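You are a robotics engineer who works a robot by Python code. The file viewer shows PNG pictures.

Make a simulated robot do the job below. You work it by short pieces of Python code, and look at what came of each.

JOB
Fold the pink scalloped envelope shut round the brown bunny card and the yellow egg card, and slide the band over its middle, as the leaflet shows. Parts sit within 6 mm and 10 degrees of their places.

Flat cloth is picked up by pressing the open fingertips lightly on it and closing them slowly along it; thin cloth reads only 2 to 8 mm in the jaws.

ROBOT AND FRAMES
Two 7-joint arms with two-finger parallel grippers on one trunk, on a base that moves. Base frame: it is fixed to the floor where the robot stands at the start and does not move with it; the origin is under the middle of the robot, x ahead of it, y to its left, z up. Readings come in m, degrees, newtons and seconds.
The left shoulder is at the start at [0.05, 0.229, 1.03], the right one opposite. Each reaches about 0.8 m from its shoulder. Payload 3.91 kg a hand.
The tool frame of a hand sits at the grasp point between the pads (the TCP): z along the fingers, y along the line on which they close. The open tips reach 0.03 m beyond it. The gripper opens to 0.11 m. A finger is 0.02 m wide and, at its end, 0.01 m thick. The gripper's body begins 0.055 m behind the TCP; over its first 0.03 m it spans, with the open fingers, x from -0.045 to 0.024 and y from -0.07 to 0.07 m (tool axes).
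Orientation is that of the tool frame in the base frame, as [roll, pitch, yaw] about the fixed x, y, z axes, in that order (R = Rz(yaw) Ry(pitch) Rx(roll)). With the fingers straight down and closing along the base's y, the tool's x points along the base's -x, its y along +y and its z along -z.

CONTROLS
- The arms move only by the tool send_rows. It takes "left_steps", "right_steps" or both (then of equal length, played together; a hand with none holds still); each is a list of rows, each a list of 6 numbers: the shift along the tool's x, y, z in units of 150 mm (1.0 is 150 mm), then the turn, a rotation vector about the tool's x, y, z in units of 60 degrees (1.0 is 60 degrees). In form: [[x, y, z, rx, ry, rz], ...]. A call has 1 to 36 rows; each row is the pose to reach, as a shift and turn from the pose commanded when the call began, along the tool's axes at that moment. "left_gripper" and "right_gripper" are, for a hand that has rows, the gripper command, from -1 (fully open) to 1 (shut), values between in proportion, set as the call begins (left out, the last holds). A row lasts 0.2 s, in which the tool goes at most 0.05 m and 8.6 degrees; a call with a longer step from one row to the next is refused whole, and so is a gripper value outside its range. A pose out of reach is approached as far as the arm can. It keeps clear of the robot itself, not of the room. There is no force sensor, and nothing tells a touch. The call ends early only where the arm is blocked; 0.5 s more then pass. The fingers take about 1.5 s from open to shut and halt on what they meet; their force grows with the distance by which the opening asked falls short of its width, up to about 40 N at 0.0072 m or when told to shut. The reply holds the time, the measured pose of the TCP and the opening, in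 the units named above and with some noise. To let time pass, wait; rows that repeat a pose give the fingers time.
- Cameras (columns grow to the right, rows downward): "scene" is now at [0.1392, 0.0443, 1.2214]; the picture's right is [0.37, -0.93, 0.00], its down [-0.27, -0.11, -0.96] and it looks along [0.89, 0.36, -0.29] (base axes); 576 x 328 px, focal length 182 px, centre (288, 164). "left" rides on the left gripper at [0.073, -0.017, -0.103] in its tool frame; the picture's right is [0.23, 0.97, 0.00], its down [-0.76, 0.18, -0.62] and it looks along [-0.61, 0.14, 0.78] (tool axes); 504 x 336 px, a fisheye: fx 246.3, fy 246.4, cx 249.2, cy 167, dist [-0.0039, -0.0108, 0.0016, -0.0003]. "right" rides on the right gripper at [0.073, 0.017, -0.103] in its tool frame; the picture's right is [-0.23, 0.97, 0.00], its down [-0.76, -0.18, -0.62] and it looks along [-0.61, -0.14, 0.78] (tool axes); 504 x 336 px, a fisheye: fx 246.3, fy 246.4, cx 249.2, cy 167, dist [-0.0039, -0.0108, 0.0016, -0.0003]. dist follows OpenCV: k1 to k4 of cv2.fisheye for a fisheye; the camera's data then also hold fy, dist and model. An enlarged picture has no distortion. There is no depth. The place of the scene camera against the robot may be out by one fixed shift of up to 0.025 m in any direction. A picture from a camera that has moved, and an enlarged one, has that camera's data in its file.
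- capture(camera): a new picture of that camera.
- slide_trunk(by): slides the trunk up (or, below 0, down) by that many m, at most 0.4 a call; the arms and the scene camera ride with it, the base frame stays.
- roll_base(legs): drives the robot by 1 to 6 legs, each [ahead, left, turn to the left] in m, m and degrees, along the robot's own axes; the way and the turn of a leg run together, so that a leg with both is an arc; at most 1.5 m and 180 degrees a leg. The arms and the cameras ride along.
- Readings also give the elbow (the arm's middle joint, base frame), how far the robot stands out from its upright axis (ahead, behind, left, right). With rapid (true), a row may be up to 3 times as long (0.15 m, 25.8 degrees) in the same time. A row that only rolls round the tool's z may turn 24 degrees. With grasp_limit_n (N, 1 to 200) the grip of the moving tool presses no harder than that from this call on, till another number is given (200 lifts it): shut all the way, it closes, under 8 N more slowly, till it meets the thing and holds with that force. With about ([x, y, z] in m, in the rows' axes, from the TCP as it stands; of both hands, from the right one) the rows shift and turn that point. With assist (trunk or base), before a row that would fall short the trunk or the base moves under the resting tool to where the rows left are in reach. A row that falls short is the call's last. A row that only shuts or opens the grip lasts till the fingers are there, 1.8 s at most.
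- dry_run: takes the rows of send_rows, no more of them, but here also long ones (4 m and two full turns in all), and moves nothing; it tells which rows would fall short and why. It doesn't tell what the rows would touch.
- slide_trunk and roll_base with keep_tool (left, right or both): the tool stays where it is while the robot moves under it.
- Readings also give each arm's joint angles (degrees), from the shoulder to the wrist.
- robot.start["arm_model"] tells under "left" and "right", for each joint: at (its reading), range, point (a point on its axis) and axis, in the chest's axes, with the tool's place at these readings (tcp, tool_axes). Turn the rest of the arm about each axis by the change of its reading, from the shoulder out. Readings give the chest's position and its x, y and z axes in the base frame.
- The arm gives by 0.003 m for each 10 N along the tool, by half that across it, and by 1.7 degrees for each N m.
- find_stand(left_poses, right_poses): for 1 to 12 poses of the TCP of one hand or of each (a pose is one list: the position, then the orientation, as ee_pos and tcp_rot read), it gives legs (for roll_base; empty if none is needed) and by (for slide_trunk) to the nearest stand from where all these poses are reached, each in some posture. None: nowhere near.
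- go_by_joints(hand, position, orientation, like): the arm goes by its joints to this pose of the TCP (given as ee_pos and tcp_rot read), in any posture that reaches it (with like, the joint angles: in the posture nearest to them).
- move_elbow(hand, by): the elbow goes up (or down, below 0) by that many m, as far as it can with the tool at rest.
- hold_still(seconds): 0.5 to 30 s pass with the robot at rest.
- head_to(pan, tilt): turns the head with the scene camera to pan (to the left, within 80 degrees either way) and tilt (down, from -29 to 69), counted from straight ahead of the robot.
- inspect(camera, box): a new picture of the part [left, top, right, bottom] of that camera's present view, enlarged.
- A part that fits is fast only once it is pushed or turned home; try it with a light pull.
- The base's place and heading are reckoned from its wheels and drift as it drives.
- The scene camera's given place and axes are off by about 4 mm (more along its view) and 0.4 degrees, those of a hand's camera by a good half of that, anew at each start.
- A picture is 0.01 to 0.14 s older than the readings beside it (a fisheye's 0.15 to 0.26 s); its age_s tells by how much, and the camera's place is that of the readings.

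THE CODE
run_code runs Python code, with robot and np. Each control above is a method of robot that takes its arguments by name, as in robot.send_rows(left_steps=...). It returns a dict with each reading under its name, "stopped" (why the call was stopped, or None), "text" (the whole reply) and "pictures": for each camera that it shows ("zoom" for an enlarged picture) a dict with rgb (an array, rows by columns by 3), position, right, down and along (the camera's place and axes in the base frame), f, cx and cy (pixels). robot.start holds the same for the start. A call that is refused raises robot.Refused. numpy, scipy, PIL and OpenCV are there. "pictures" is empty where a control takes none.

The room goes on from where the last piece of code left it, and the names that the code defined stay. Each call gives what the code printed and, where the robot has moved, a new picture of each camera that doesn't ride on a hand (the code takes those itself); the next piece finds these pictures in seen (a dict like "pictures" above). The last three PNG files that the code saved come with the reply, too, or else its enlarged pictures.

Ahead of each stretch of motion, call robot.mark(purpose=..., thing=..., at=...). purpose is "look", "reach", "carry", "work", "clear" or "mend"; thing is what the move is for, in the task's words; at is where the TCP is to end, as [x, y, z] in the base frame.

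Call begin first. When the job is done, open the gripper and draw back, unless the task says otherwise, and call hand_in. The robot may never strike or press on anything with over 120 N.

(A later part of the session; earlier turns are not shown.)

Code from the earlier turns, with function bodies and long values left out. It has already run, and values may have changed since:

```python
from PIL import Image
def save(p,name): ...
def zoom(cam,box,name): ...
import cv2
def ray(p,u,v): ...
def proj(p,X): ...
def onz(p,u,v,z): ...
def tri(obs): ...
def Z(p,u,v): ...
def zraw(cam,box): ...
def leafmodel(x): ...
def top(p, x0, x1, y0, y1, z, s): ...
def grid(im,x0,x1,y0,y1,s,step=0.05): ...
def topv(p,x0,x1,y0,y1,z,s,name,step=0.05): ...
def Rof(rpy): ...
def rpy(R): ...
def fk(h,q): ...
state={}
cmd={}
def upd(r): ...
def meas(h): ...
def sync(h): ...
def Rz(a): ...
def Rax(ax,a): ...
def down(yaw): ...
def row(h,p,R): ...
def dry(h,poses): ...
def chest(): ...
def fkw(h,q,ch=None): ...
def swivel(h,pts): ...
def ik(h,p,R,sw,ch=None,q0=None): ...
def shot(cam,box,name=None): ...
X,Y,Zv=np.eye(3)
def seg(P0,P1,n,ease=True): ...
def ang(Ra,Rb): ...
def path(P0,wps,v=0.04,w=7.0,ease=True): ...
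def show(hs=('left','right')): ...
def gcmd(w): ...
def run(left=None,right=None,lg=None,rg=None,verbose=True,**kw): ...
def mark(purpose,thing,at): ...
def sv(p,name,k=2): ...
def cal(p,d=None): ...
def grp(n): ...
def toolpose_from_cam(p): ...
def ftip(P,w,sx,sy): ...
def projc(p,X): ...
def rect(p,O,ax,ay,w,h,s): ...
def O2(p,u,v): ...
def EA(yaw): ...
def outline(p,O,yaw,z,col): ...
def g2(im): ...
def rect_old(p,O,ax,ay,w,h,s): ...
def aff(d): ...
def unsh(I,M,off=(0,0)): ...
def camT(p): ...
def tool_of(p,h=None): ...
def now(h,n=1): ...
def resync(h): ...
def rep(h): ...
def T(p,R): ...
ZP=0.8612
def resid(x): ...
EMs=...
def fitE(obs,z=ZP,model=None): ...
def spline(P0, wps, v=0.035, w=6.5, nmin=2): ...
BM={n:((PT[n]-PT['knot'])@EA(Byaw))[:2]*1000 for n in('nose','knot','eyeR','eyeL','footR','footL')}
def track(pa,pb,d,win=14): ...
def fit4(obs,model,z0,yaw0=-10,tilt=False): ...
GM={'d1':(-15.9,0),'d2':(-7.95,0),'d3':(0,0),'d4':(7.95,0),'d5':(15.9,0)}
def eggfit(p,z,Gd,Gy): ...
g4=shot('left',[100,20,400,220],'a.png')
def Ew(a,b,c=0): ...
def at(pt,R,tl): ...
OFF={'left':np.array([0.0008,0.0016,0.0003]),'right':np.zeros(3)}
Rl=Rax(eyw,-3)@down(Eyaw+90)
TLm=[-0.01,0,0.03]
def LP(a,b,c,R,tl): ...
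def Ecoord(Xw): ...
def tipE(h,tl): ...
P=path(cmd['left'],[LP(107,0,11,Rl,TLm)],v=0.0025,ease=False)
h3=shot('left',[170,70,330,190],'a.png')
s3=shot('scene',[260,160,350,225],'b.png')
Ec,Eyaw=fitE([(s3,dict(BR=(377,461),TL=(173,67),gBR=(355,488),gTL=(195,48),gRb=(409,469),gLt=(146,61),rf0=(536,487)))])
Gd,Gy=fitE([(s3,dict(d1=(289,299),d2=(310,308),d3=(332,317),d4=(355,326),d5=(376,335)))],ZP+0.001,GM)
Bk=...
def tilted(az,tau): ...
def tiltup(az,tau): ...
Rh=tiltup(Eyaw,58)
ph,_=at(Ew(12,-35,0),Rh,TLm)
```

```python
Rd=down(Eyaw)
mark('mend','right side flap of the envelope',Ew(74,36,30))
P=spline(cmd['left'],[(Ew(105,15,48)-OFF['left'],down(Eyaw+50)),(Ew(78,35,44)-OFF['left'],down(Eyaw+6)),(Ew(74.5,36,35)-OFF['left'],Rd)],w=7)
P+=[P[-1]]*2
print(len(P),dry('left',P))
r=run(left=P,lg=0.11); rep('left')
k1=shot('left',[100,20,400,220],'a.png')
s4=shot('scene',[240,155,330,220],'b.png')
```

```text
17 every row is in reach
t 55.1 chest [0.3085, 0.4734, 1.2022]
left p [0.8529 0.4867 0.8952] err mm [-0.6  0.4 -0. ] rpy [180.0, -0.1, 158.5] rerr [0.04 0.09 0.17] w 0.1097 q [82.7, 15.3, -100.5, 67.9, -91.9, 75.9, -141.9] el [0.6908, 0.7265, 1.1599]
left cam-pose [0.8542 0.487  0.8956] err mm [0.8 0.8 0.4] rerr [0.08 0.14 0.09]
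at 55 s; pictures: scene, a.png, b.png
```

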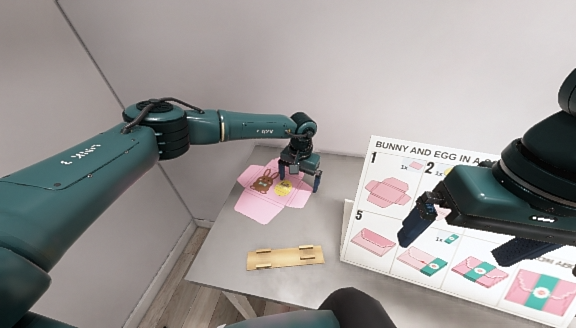

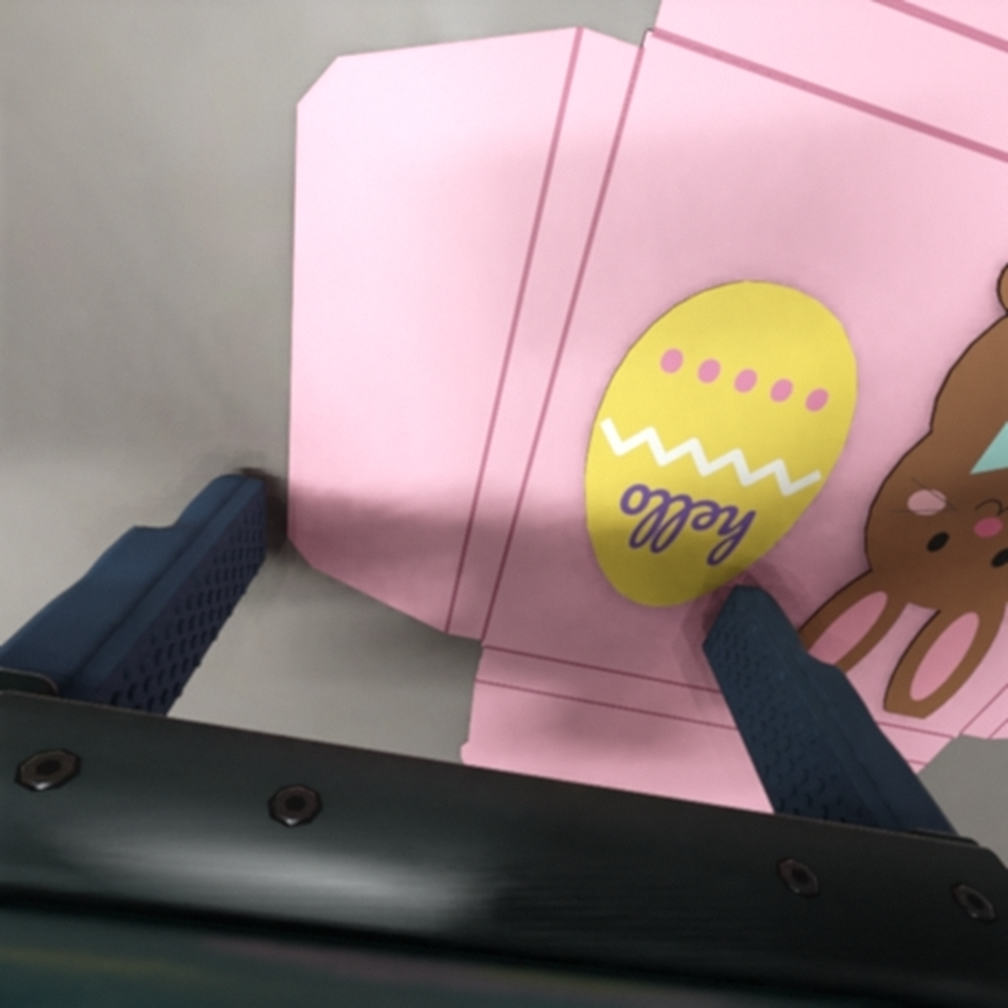

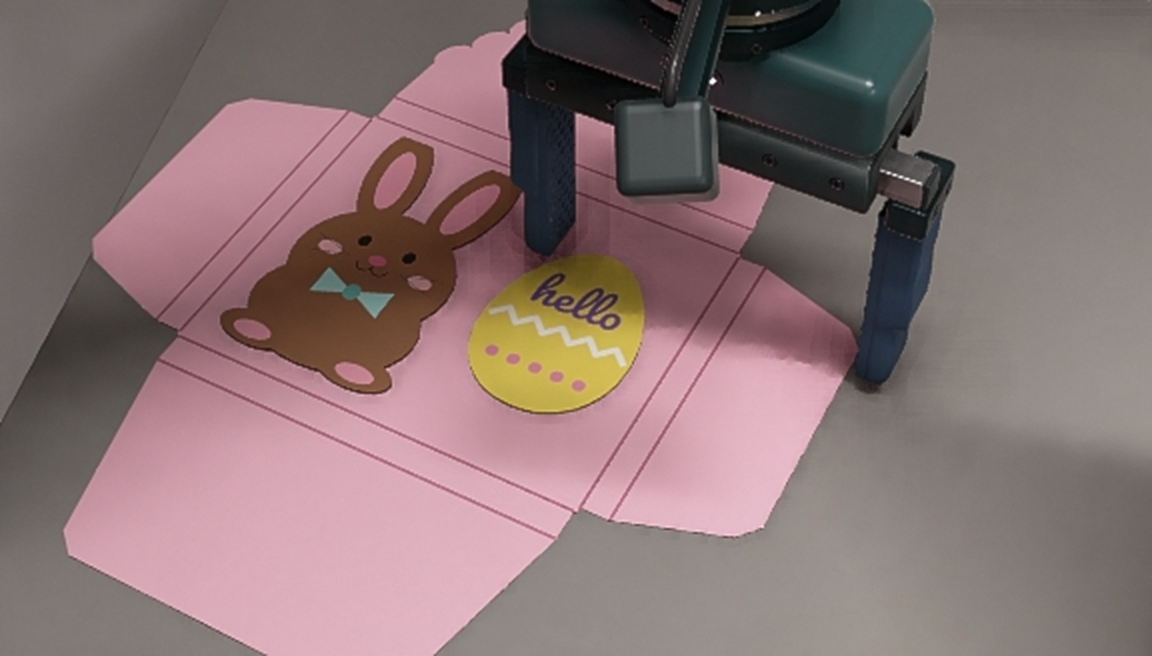

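```python
kp=dict(BR=(646,32),gRb=(579,28),rf0=(337,57),rf1=(297,103),rf2=(289,540),rf3=(309,565),gRt=(449,633),TR=(483,645),gTR=(477,681),TL=(962,735))
t=fit4([(k1,kp)],EMs,ZP,-22)
Ec,Eyaw=fitE([(k1,kp)])
print('outer pad',tipE('left',[0,-0.055,0.03]),'holder',tipE('left',[0,0.055,0.03]))
exw,eyw=EA(Eyaw)[:,0],EA(Eyaw)[:,1]
tp_=tipE('left',[0,-0.055,0.03])
p0,R0=cmd['left']; tg=p0+exw*(0.1288-tp_[0]/1000)+eyw*(0.036-tp_[1]/1000); tg[2]=0.8884
mark('work','right side flap of the envelope',tg)
r=run(left=path(cmd['left'],[(tg+[0,0,0.004],down(Eyaw)),(tg,down(Eyaw))],v=0.0025)); rep('left')
print('outer pad',tipE('left',[0,-0.055,0.03]),'holder',tipE('left',[0,0.055,0.03]))
k2=shot('left',[120,50,240,170],'a.png')
k2b=shot('left',[270,80,390,200],'b.png')
```

```text
fit [  0.8485   0.5706   0.8624 -21.4311] rms px 1.60
centre [0.8491 0.5706] yaw -21.51 max res mm 1.80
outer pad [130.8529  35.2271   5.1068] holder [20.853  35.3589  5.1597]
t 56.3 chest [0.3083, 0.4734, 1.2023]
left p [0.855  0.4879 0.8903] err mm [0.1 0.  1.9] rpy [179.8, 0.1, 158.7] rerr [ 0.15 -0.17  0.21] w 0.11 q [82.2, 15.2, -100.7, 67.3, -92.3, 75.5, -142.2] el [0.6895, 0.7267, 1.1587]
left cam-pose [0.8553 0.4872 0.8901] err mm [ 0.3 -0.7  1.7] rerr [0.11 0.02 0.04]
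outer pad [130.2614  36.2793  -0.5075] holder [20.2616 36.2109 -0.3187]
at 56 s; pictures: scene, a.png, b.png
```

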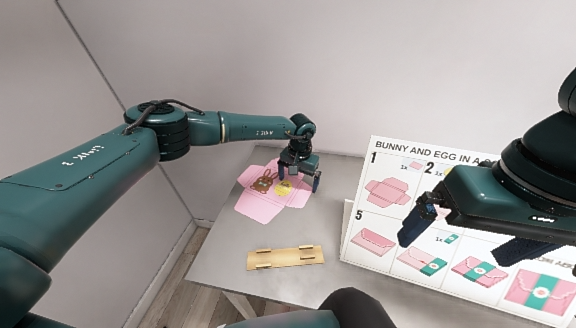

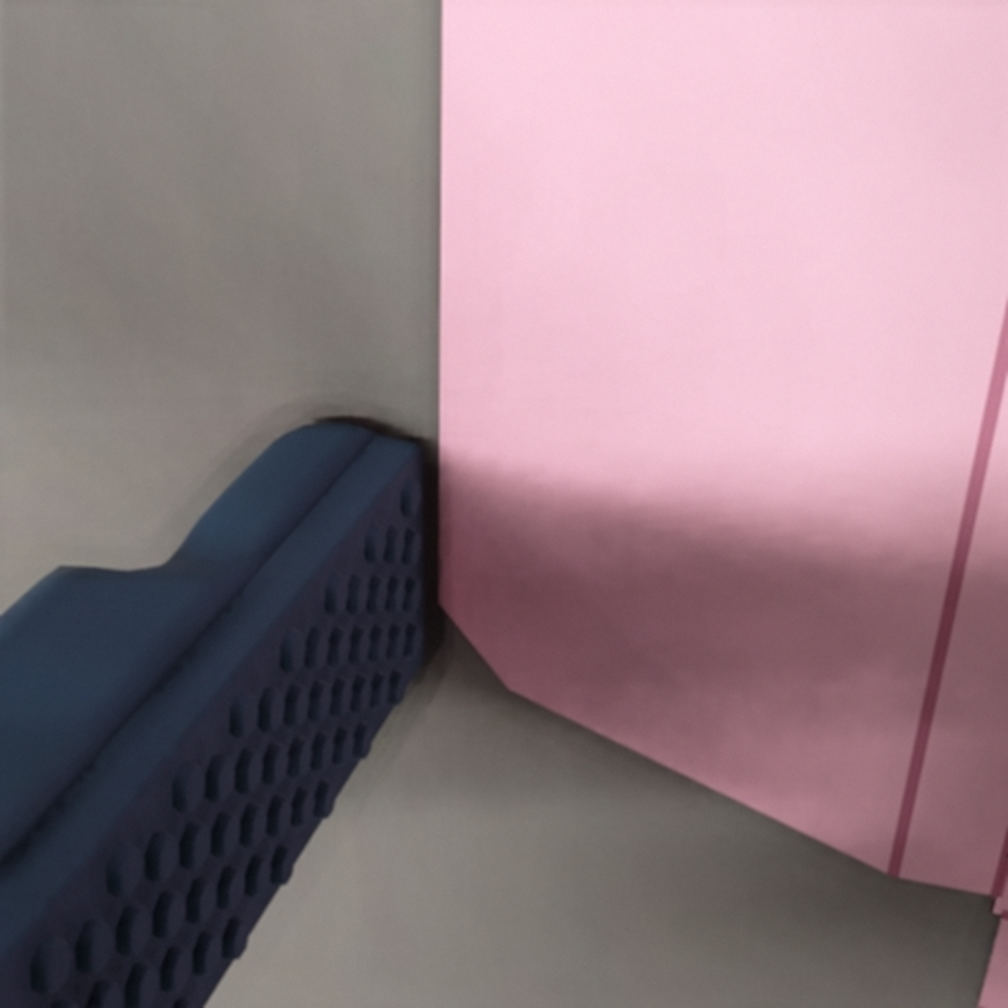

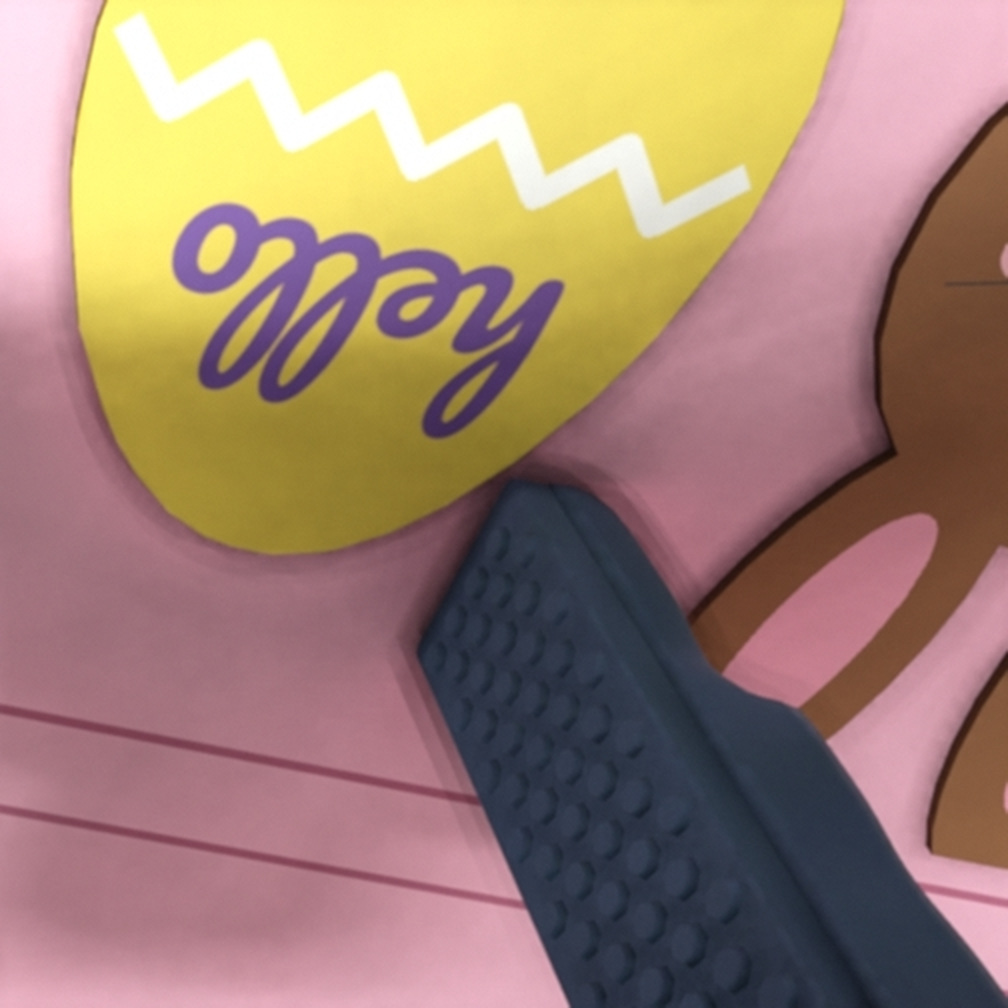

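```python
s5=shot('scene',[275,172,325,214],'b.png')
k3=shot('left',[100,0,400,200],'a.png')
for n in kp: print(n,Ecoord(onz(*O2(k1,*kp[n]),ZP))[:2],EMs[n])
print(tri([O2(k1,337,57),O2(s4,737,537)]),tri([O2(k1,297,103),O2(s4,764,527)]),tri([O2(k1,579,28),O2(s4,610,519)]),tri([O2(k1,646,32),O2(s4,578,510)]))
```

```text
BR [ 75.2421 -59.9696] (75, -59)
gRb [ 85.4292 -58.0077] (85, -57.6)
rf0 [121.3854 -46.3032] (121.2, -45.9)
rf1 [127.3414 -39.4857] (127, -39)
rf2 [127.1724  39.6899] (127, 39)
rf3 [122.2185  45.4765] (121.2, 45.9)
gRt [84.7127 57.8401] (85, 57.6)
TR [74.935  59.6712] (75, 59)
gTR [73.9031 72.518 ] (73.7, 72.2)
TL [-77.2397  59.7704] (-75, 59)
(array([0.7615, 0.4745, 0.8607]), [2.939327507244685e-05, 2.9393275072692598e-05]) (array([0.7657, 0.4666, 0.861 ]), [3.1159795715349396e-05, 3.115979571508115e-05]) (array([0.7638, 0.5127, 0.8608]), [0.00023752645318477552, 0.00023752645318454472]) (array([0.7658, 0.5227, 0.8611]), [0.00012301530767485662, 0.0001230153076750747])
at 56 s; pictures: b.png, a.png
```

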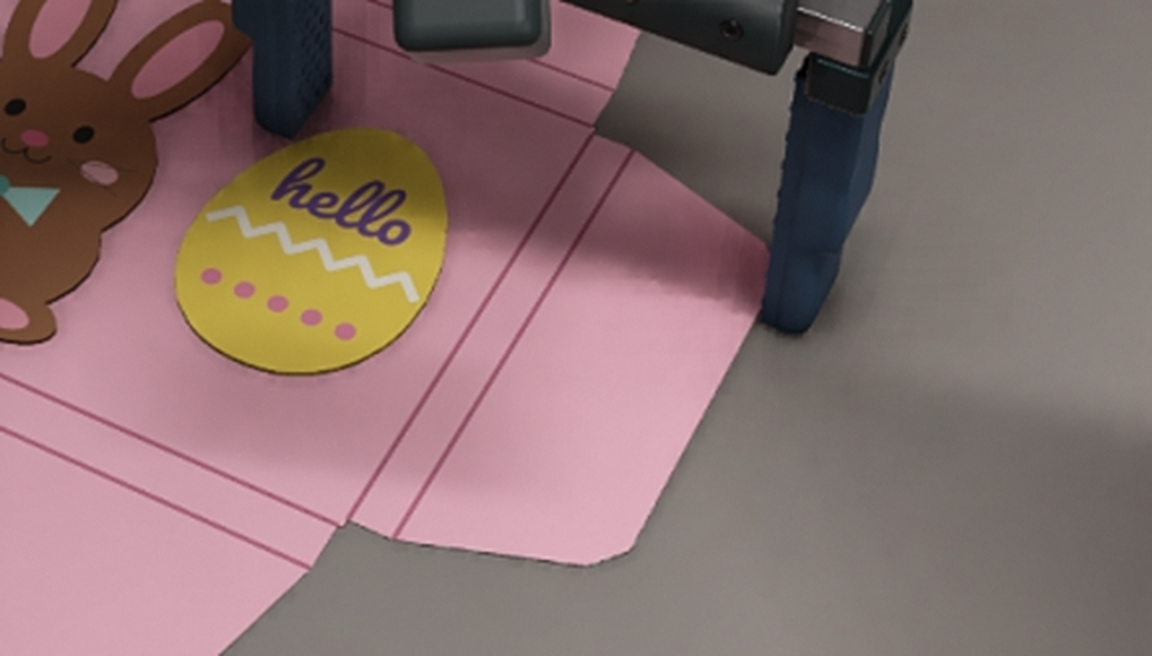

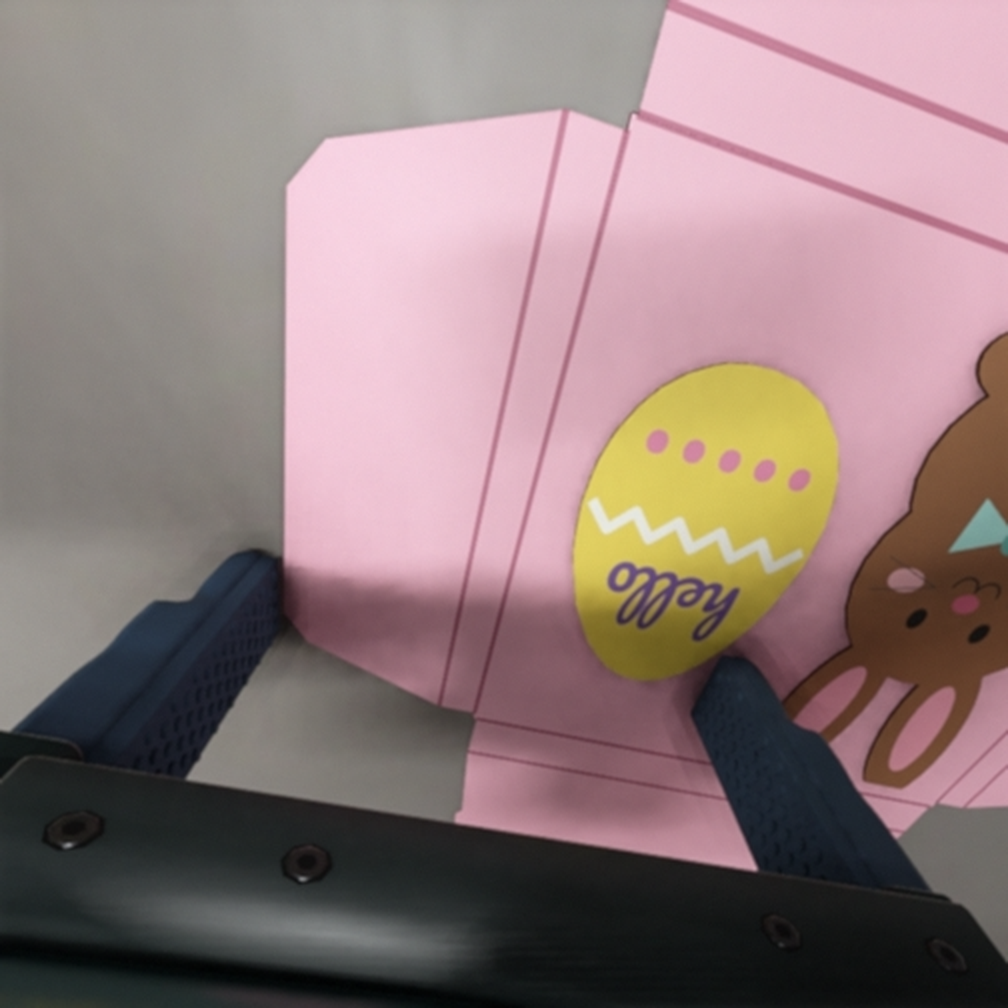

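```python
p0,R0=cmd['left']
mark('work','right side flap of the envelope',p0-exw*0.003)
r=run(left=path(cmd['left'],[(p0-exw*0.003,R0)],v=0.0006,ease=False),lg=0.0,grasp_limit_n=2); rep('left')
print('outer pad',tipE('left',[0,-state['left_grip_width']/2,0.03]))
k2=shot('left',[120,50,240,170],'a.png')
s6=shot('scene',[275,172,325,214],'b.png')
```

```text
t 63.0 chest [0.3081, 0.4733, 1.2022]
left p [0.8562 0.4903 0.8902] err mm [ 0.2 -0.4  1.8] rpy [179.8, 0.0, 158.4] rerr [ 0.19 -0.07 -0.09] w 0.0671 q [82.2, 15.4, -100.6, 67.2, -92.2, 75.5, -142.7] el [0.6902, 0.7249, 1.156]
left cam-pose [0.8573 0.4913 0.891 ] err mm [1.3 0.6 2.6] rerr [ 0.17  0.08 -0.07]
outer pad [104.2251  36.6861   0.4189]
at 64 s; pictures: scene, a.png, b.png
```

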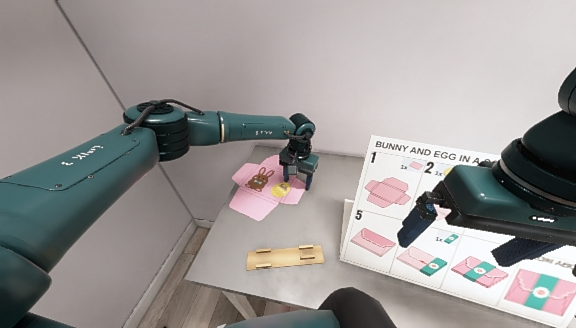

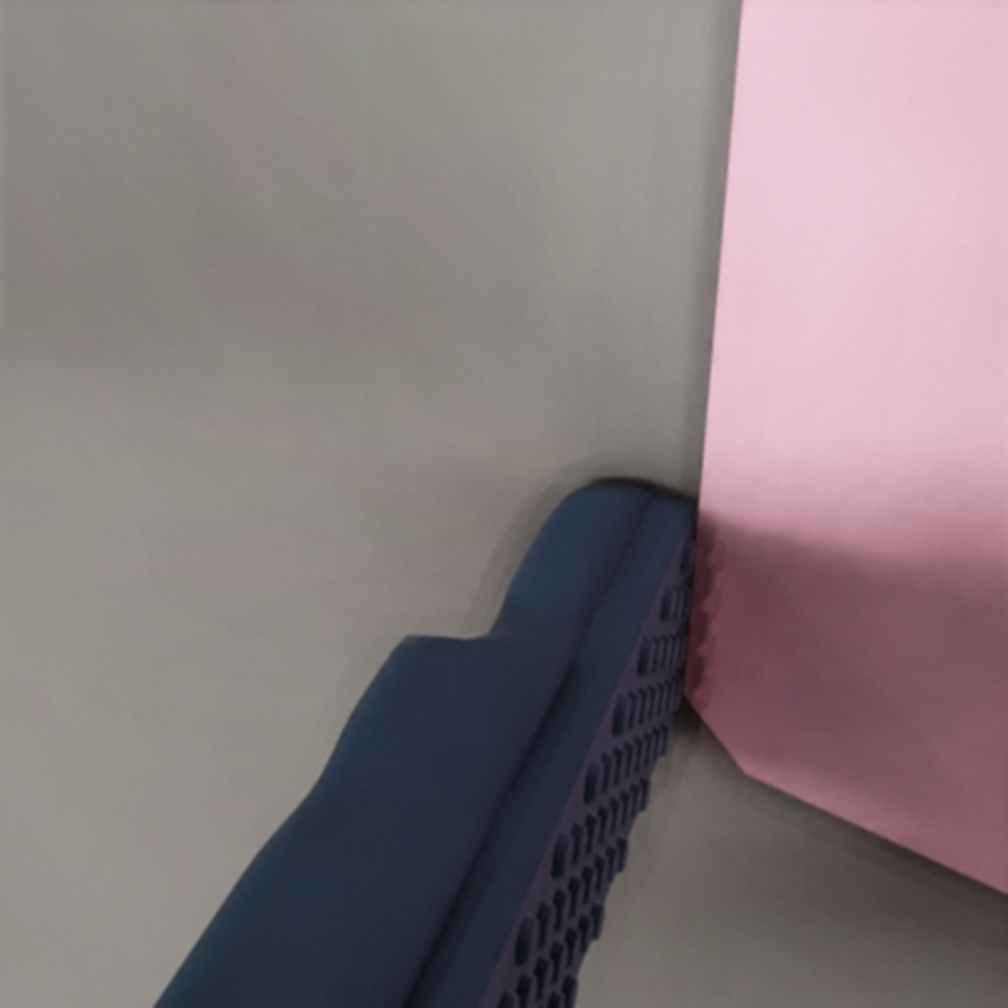

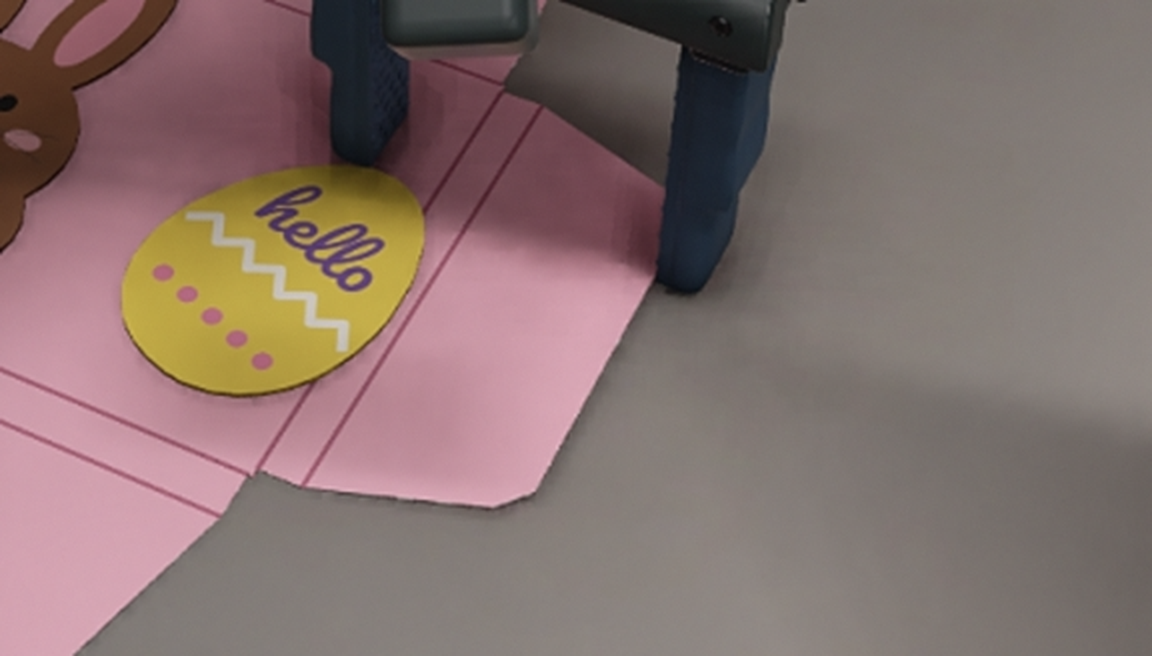

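```python
mark('mend','yellow egg card',cmd['left'][0])
r=run(left=[cmd['left']],lg=0.063,grasp_limit_n=20); rep('left')
k3=shot('left',[100,0,400,200],'a.png')
s6=shot('scene',[240,155,330,220],'b.png')
k2=shot('left',[120,50,240,170],'c.png')
```

```text
t 64.8 chest [0.3081, 0.4734, 1.2022]
left p [0.8561 0.49   0.89  ] err mm [ 0.1 -0.7  1.6] rpy [179.5, -0.1, 158.5] rerr [ 0.5  -0.09  0.01] w 0.0627 q [82.3, 15.3, -100.8, 67.2, -92.3, 75.6, -142.5] el [0.6902, 0.7249, 1.156]
left cam-pose [0.8551 0.4907 0.8913] err mm [-1.   0.   2.9] rerr [ 0.4  -0.06 -0.01]
at 65 s; pictures: scene, a.png, b.png, c.png
```

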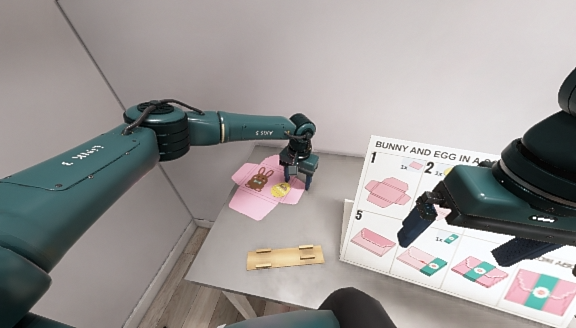

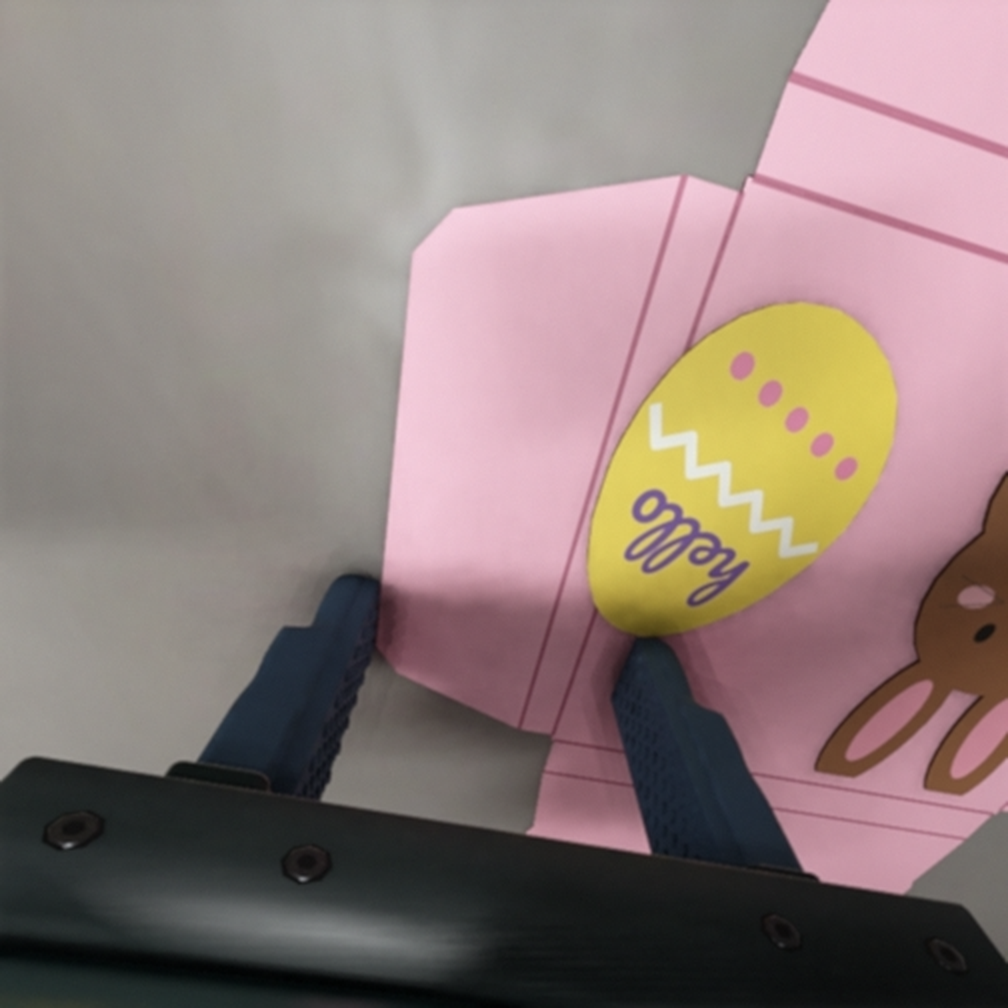

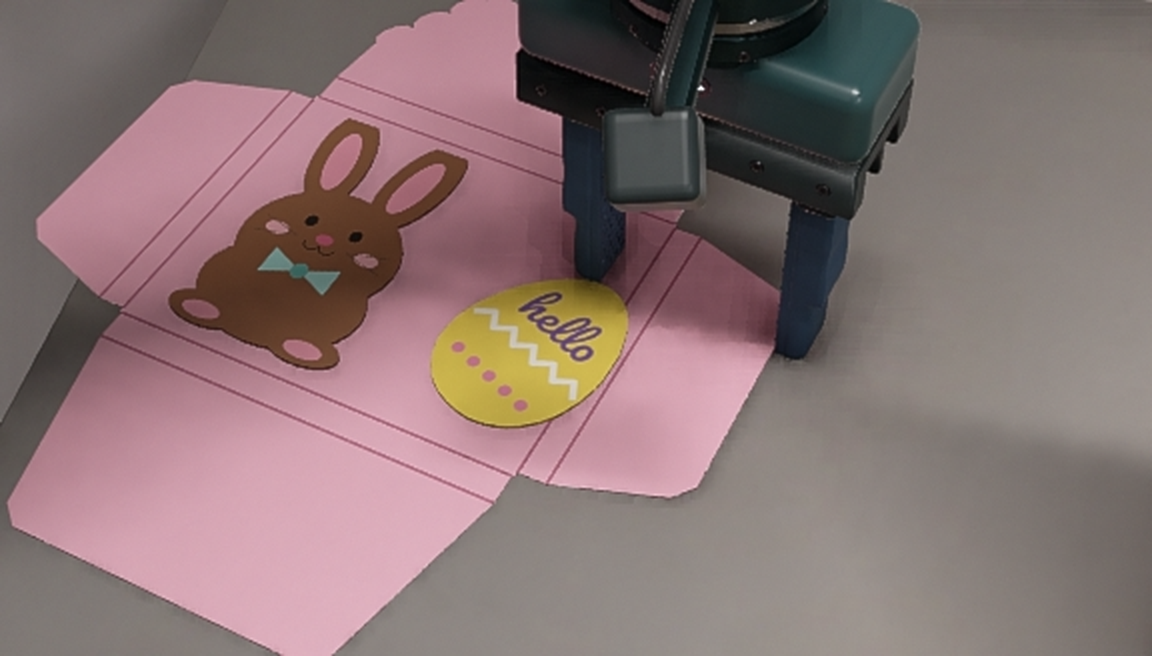

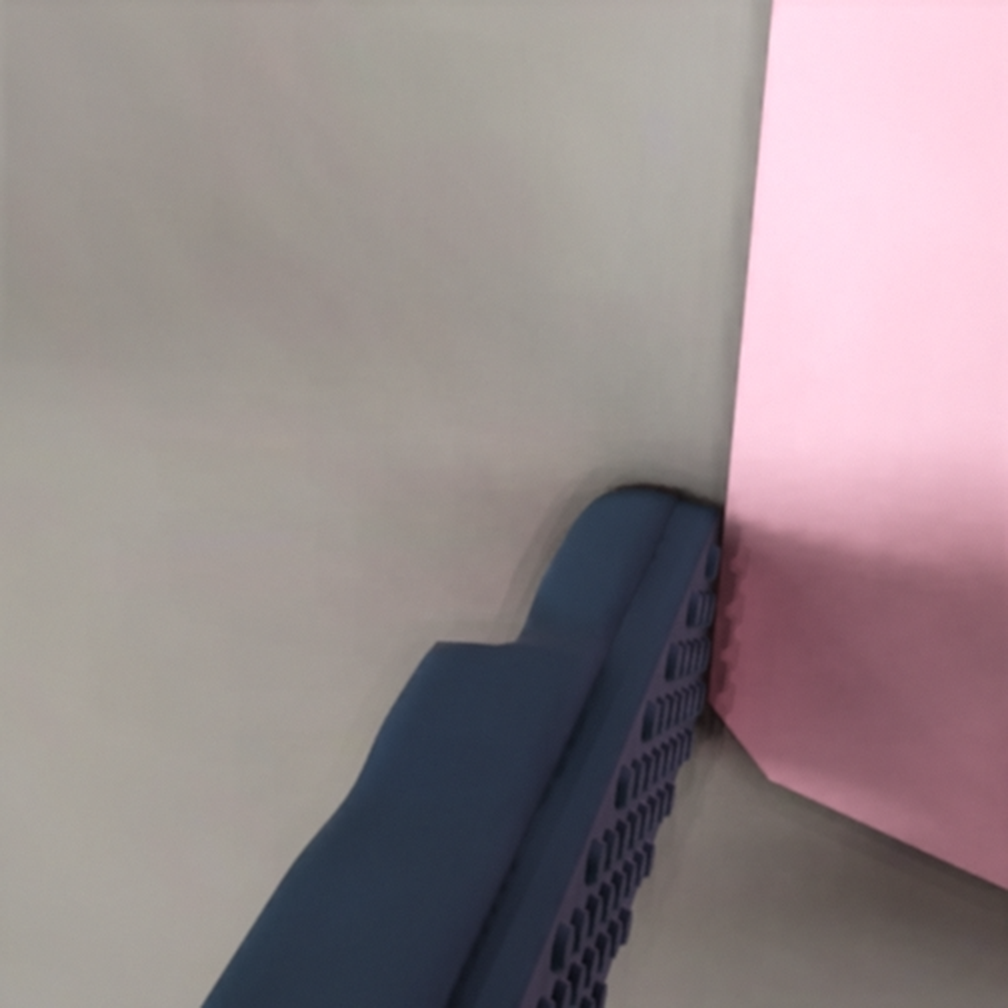

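```python
def rollpose(piv,uo,w,rho,R0,back=0.007):
    # piv: world pivot under the pinning tip; uo: unit vector from pinning finger to outer finger
    a=np.radians(rho); d=uo*np.cos(a)+Zv*np.sin(a); n=-uo*np.sin(a)+Zv*np.cos(a)
    return (piv+d*(back+w/2)+n*0.03, Rax(np.cross(uo,Zv),rho)@R0)
p0,R0=cmd['left']; w0=0.0627
piv0=p0-exw*(0.007+w0/2)-Zv*0.03
P=[]
for i,(rho,w) in enumerate([(1.5,0.0620),(4,0.0607),(7,0.0594),(10,0.058),(13,0.0565),(15,0.055)]):
    P.append(rollpose(piv0+exw*((w0-w)/2-0.0007*(i+1)),exw,w,rho,R0))
mark('work','right side flap of the envelope',P[-1][0])
t0=state['t']
r=run(left=P,lg=0.054,grasp_limit_n=2.5); rep('left')
k3=shot('left',[100,0,400,200],'a.png')
s6=shot('scene',[240,155,330,220],'b.png')
k2=shot('left',[120,50,240,170],'c.png')
```

```text
t 66.9 chest [0.3083, 0.4734, 1.2022]
left p [0.8613 0.5017 0.8988] err mm [ 0.4 -1.2  2.5] rpy [-165.3, 0.3, 158.6] rerr [ 0.17 -0.39  0.11] w 0.053 q [78.7, 22.5, -93.4, 67.1, -83.5, 71.6, -153.4] el [0.6775, 0.7646, 1.1426]
left cam-pose [0.8619 0.5041 0.8995] err mm [1.1 1.2 3.2] rerr [ 0.19 -0.37 -0.01]
at 67 s; pictures: scene, a.png, b.png, c.png
```

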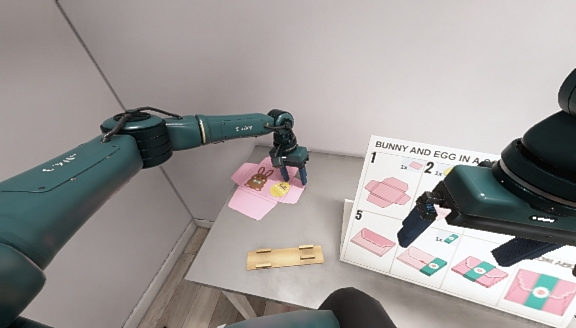

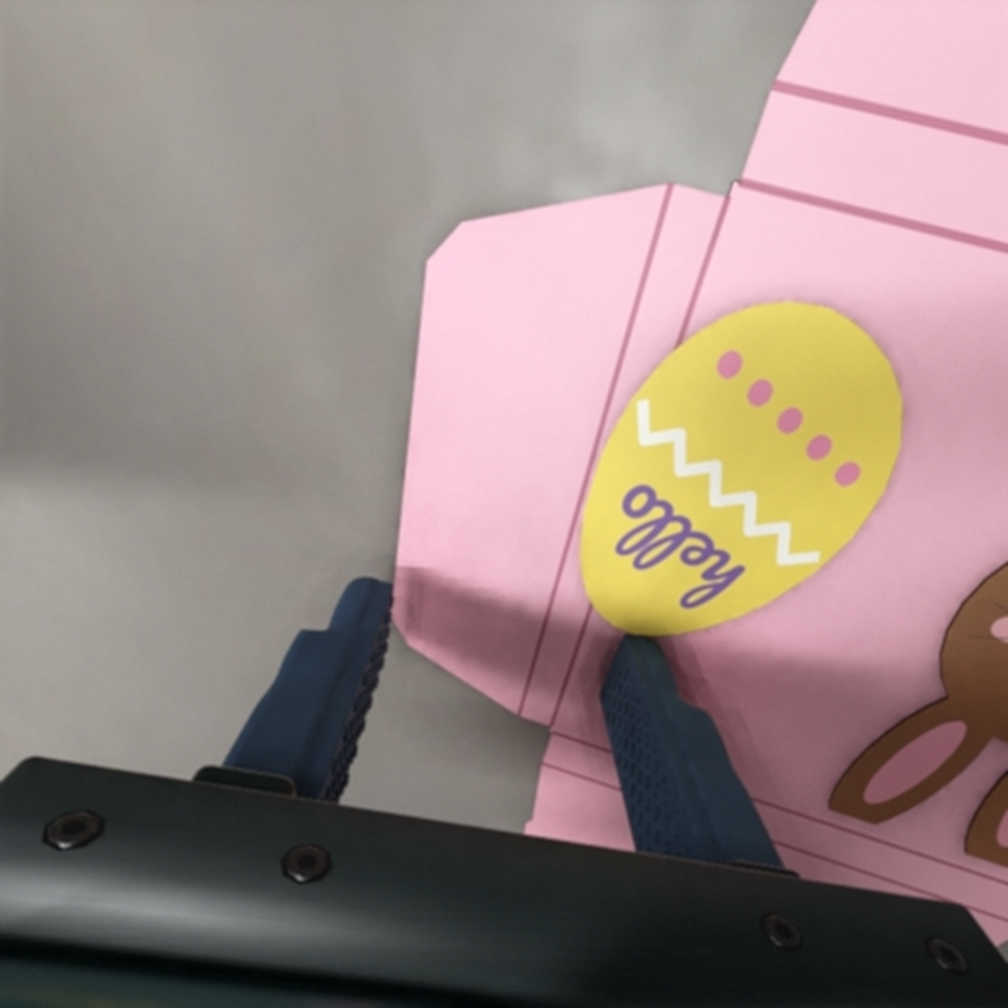

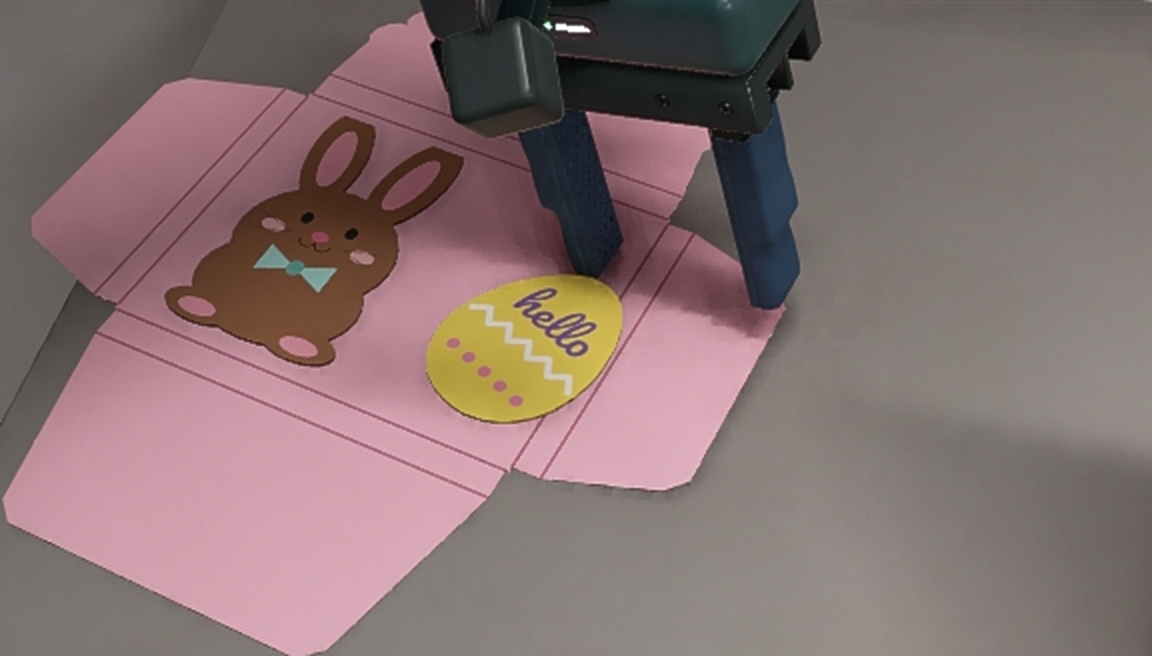

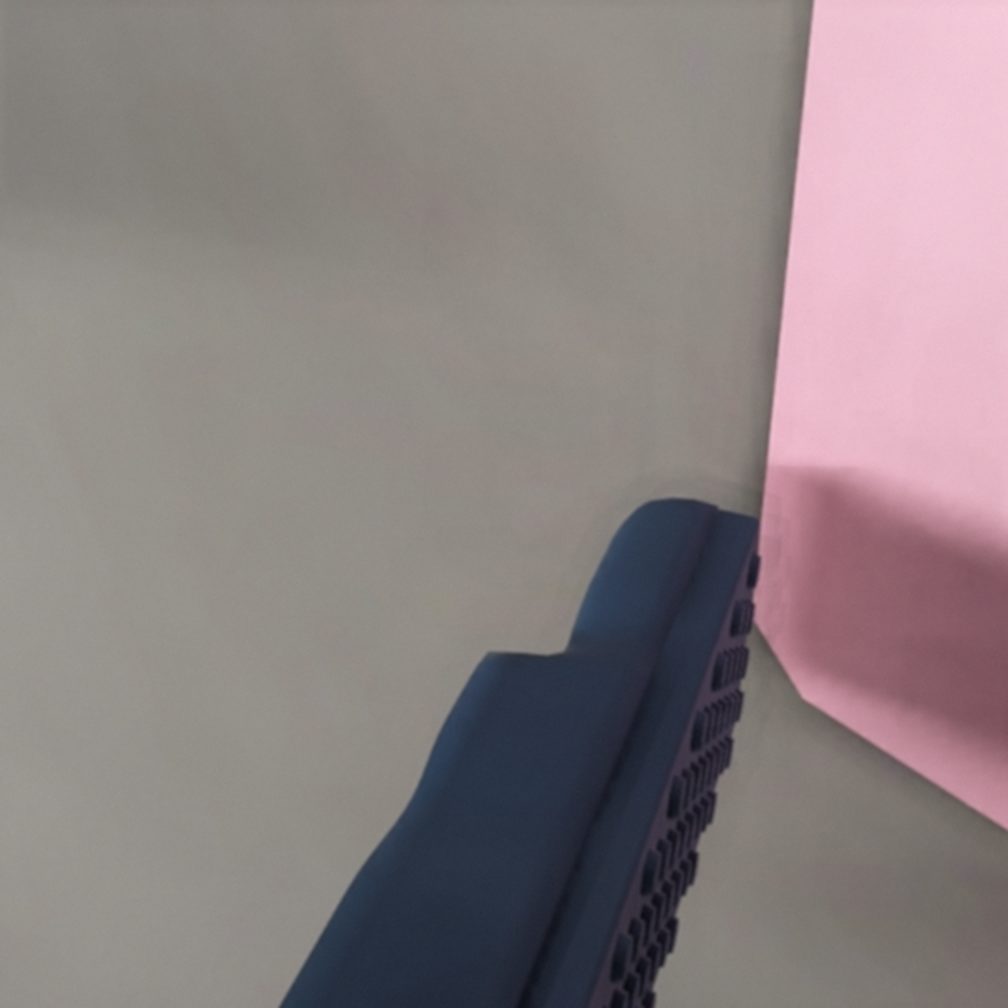

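```python
kp=dict(BR=(734,181),gRb=(671,183),rf0=(463,222),rf1=(427,260),gRt=(520,715),TR=(552,731),gTR=(542,764),gBR=(773,85))
sp=dict(BR=(511,468),gRb=(543,478),rf0=(665,490),rf1=(690,482),gRt=(694,234),TR=(670,221),gTR=(682,197),gBR=(487,497),BL=(117,306),TL=(310,94),gBL=(98,333),gLb=(98,296),lf1=(31,229))
for n in kp:
    X_,e=tri([O2(k3,*kp[n]),O2(s6,*sp[n])]); print(n,X_,np.round(e[0]*1000,2))
Ec,Eyaw=fitE([(s6,{n:sp[n] for n in sp if n[:2] not in('rf','lf')})])
for n in sp: print(n,Ecoord(onz(*O2(s6,*sp[n]),ZP))[:2],EMs[n])
z1=shot('scene',[283,186,313,208],'a.png')
z2=shot('left',[170,0,260,70],'b.png')
```

```text
BR [0.7784 0.546  0.8618] 0.82
gRb [0.7766 0.5358 0.8604] 0.78
rf0 [0.7756 0.4979 0.8608] 0.7
rf1 [0.7797 0.4901 0.8606] 0.17
gRt [0.8885 0.4958 0.8567] 0.09
TR [0.8951 0.5048 0.8553] 0.04
gTR [0.9064 0.5012 0.857 ] 0.37
gBR [0.7679 0.5514 0.8606] 0.31
centre [0.8597 0.5951] yaw -20.19 max res mm 1.10
BR [ 74.6896 -58.6942] (75, -59)
gRb [ 85.2858 -57.6507] (85, -57.6)
rf0 [120.7888 -45.1355] (121.2, -45.9)
rf1 [126.4359 -39.0632] (127, -39)
gRt [84.8604 57.187 ] (85, 57.6)
TR [74.7212 59.2072] (75, 59)
gTR [73.6213 71.8912] (73.7, 72.2)
gBR [ 73.2301 -71.3916] (73.7, -71.1)
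BL [-75.207  -58.7276] (-75, -59)
TL [-75.2516  59.5918] (-75, 59)
gBL [-73.5487 -71.0752] (-73.7, -71.1)
gLb [-83.7012 -57.938 ] (-85, -57.6)
lf1 [-124.1498  -43.1131] (-127, -39)
at 67 s; pictures: a.png, b.png
```

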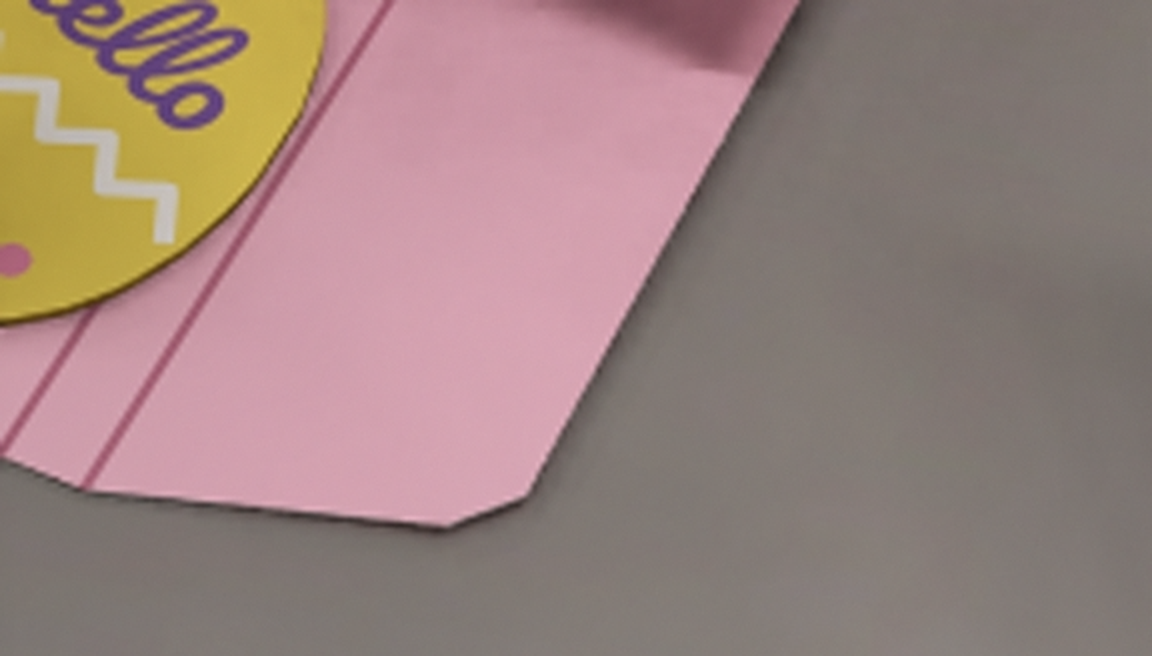

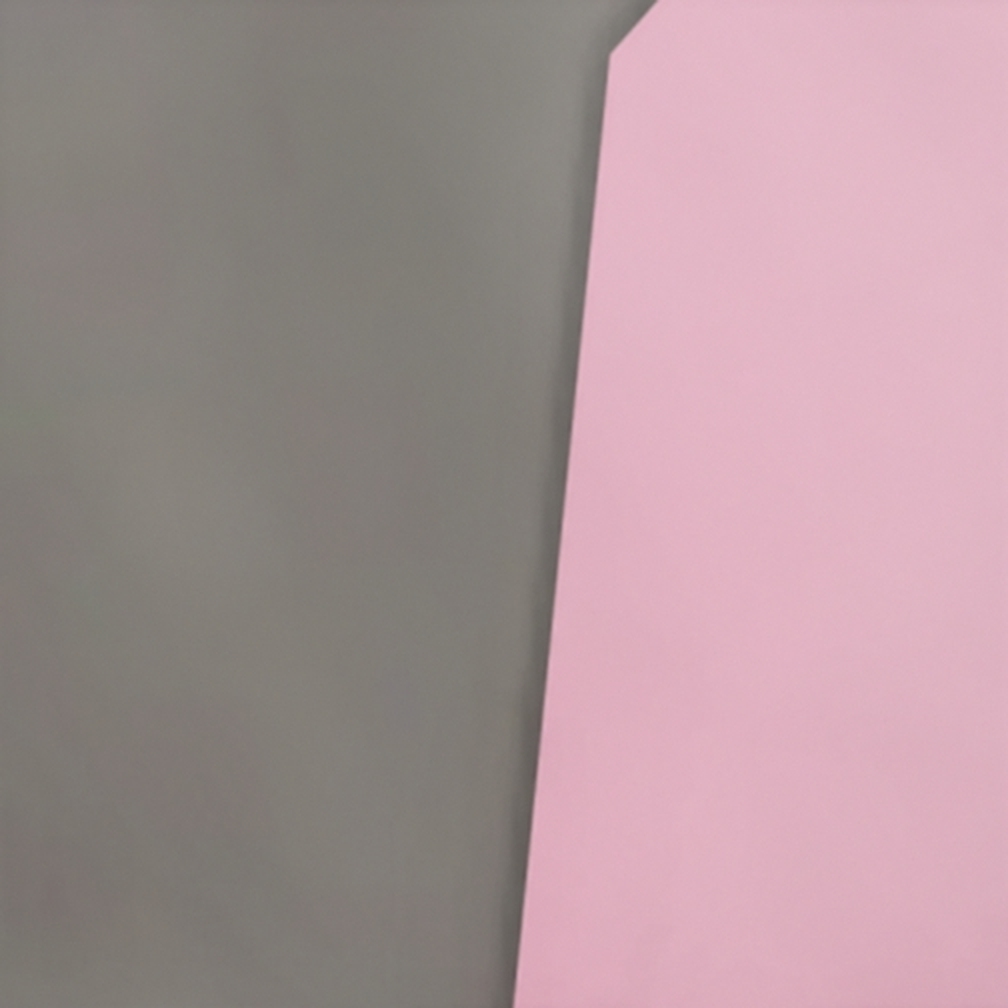

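```python
def crop(p,u,v,s=40,k=8):
    im=p['rgb'][int(v/2-s/2):int(v/2+s/2),int(u/2-s/2):int(u/2+s/2)].astype(float)
    m=np.percentile(im.mean(2),25); im=np.clip((im-m)*3+128,0,255).astype(np.uint8)
    return cv2.resize(im,None,fx=k,fy=k,interpolation=cv2.INTER_CUBIC)
Image.fromarray(np.hstack([crop(g4,85,320),crop(k1,297,120),crop(h3,480,452),crop(k3,427,275)])).save('a.png')
z3=shot('scene',[236,196,276,222],'b.png')
```

```text
at 67 s; pictures: a.png, b.png
```

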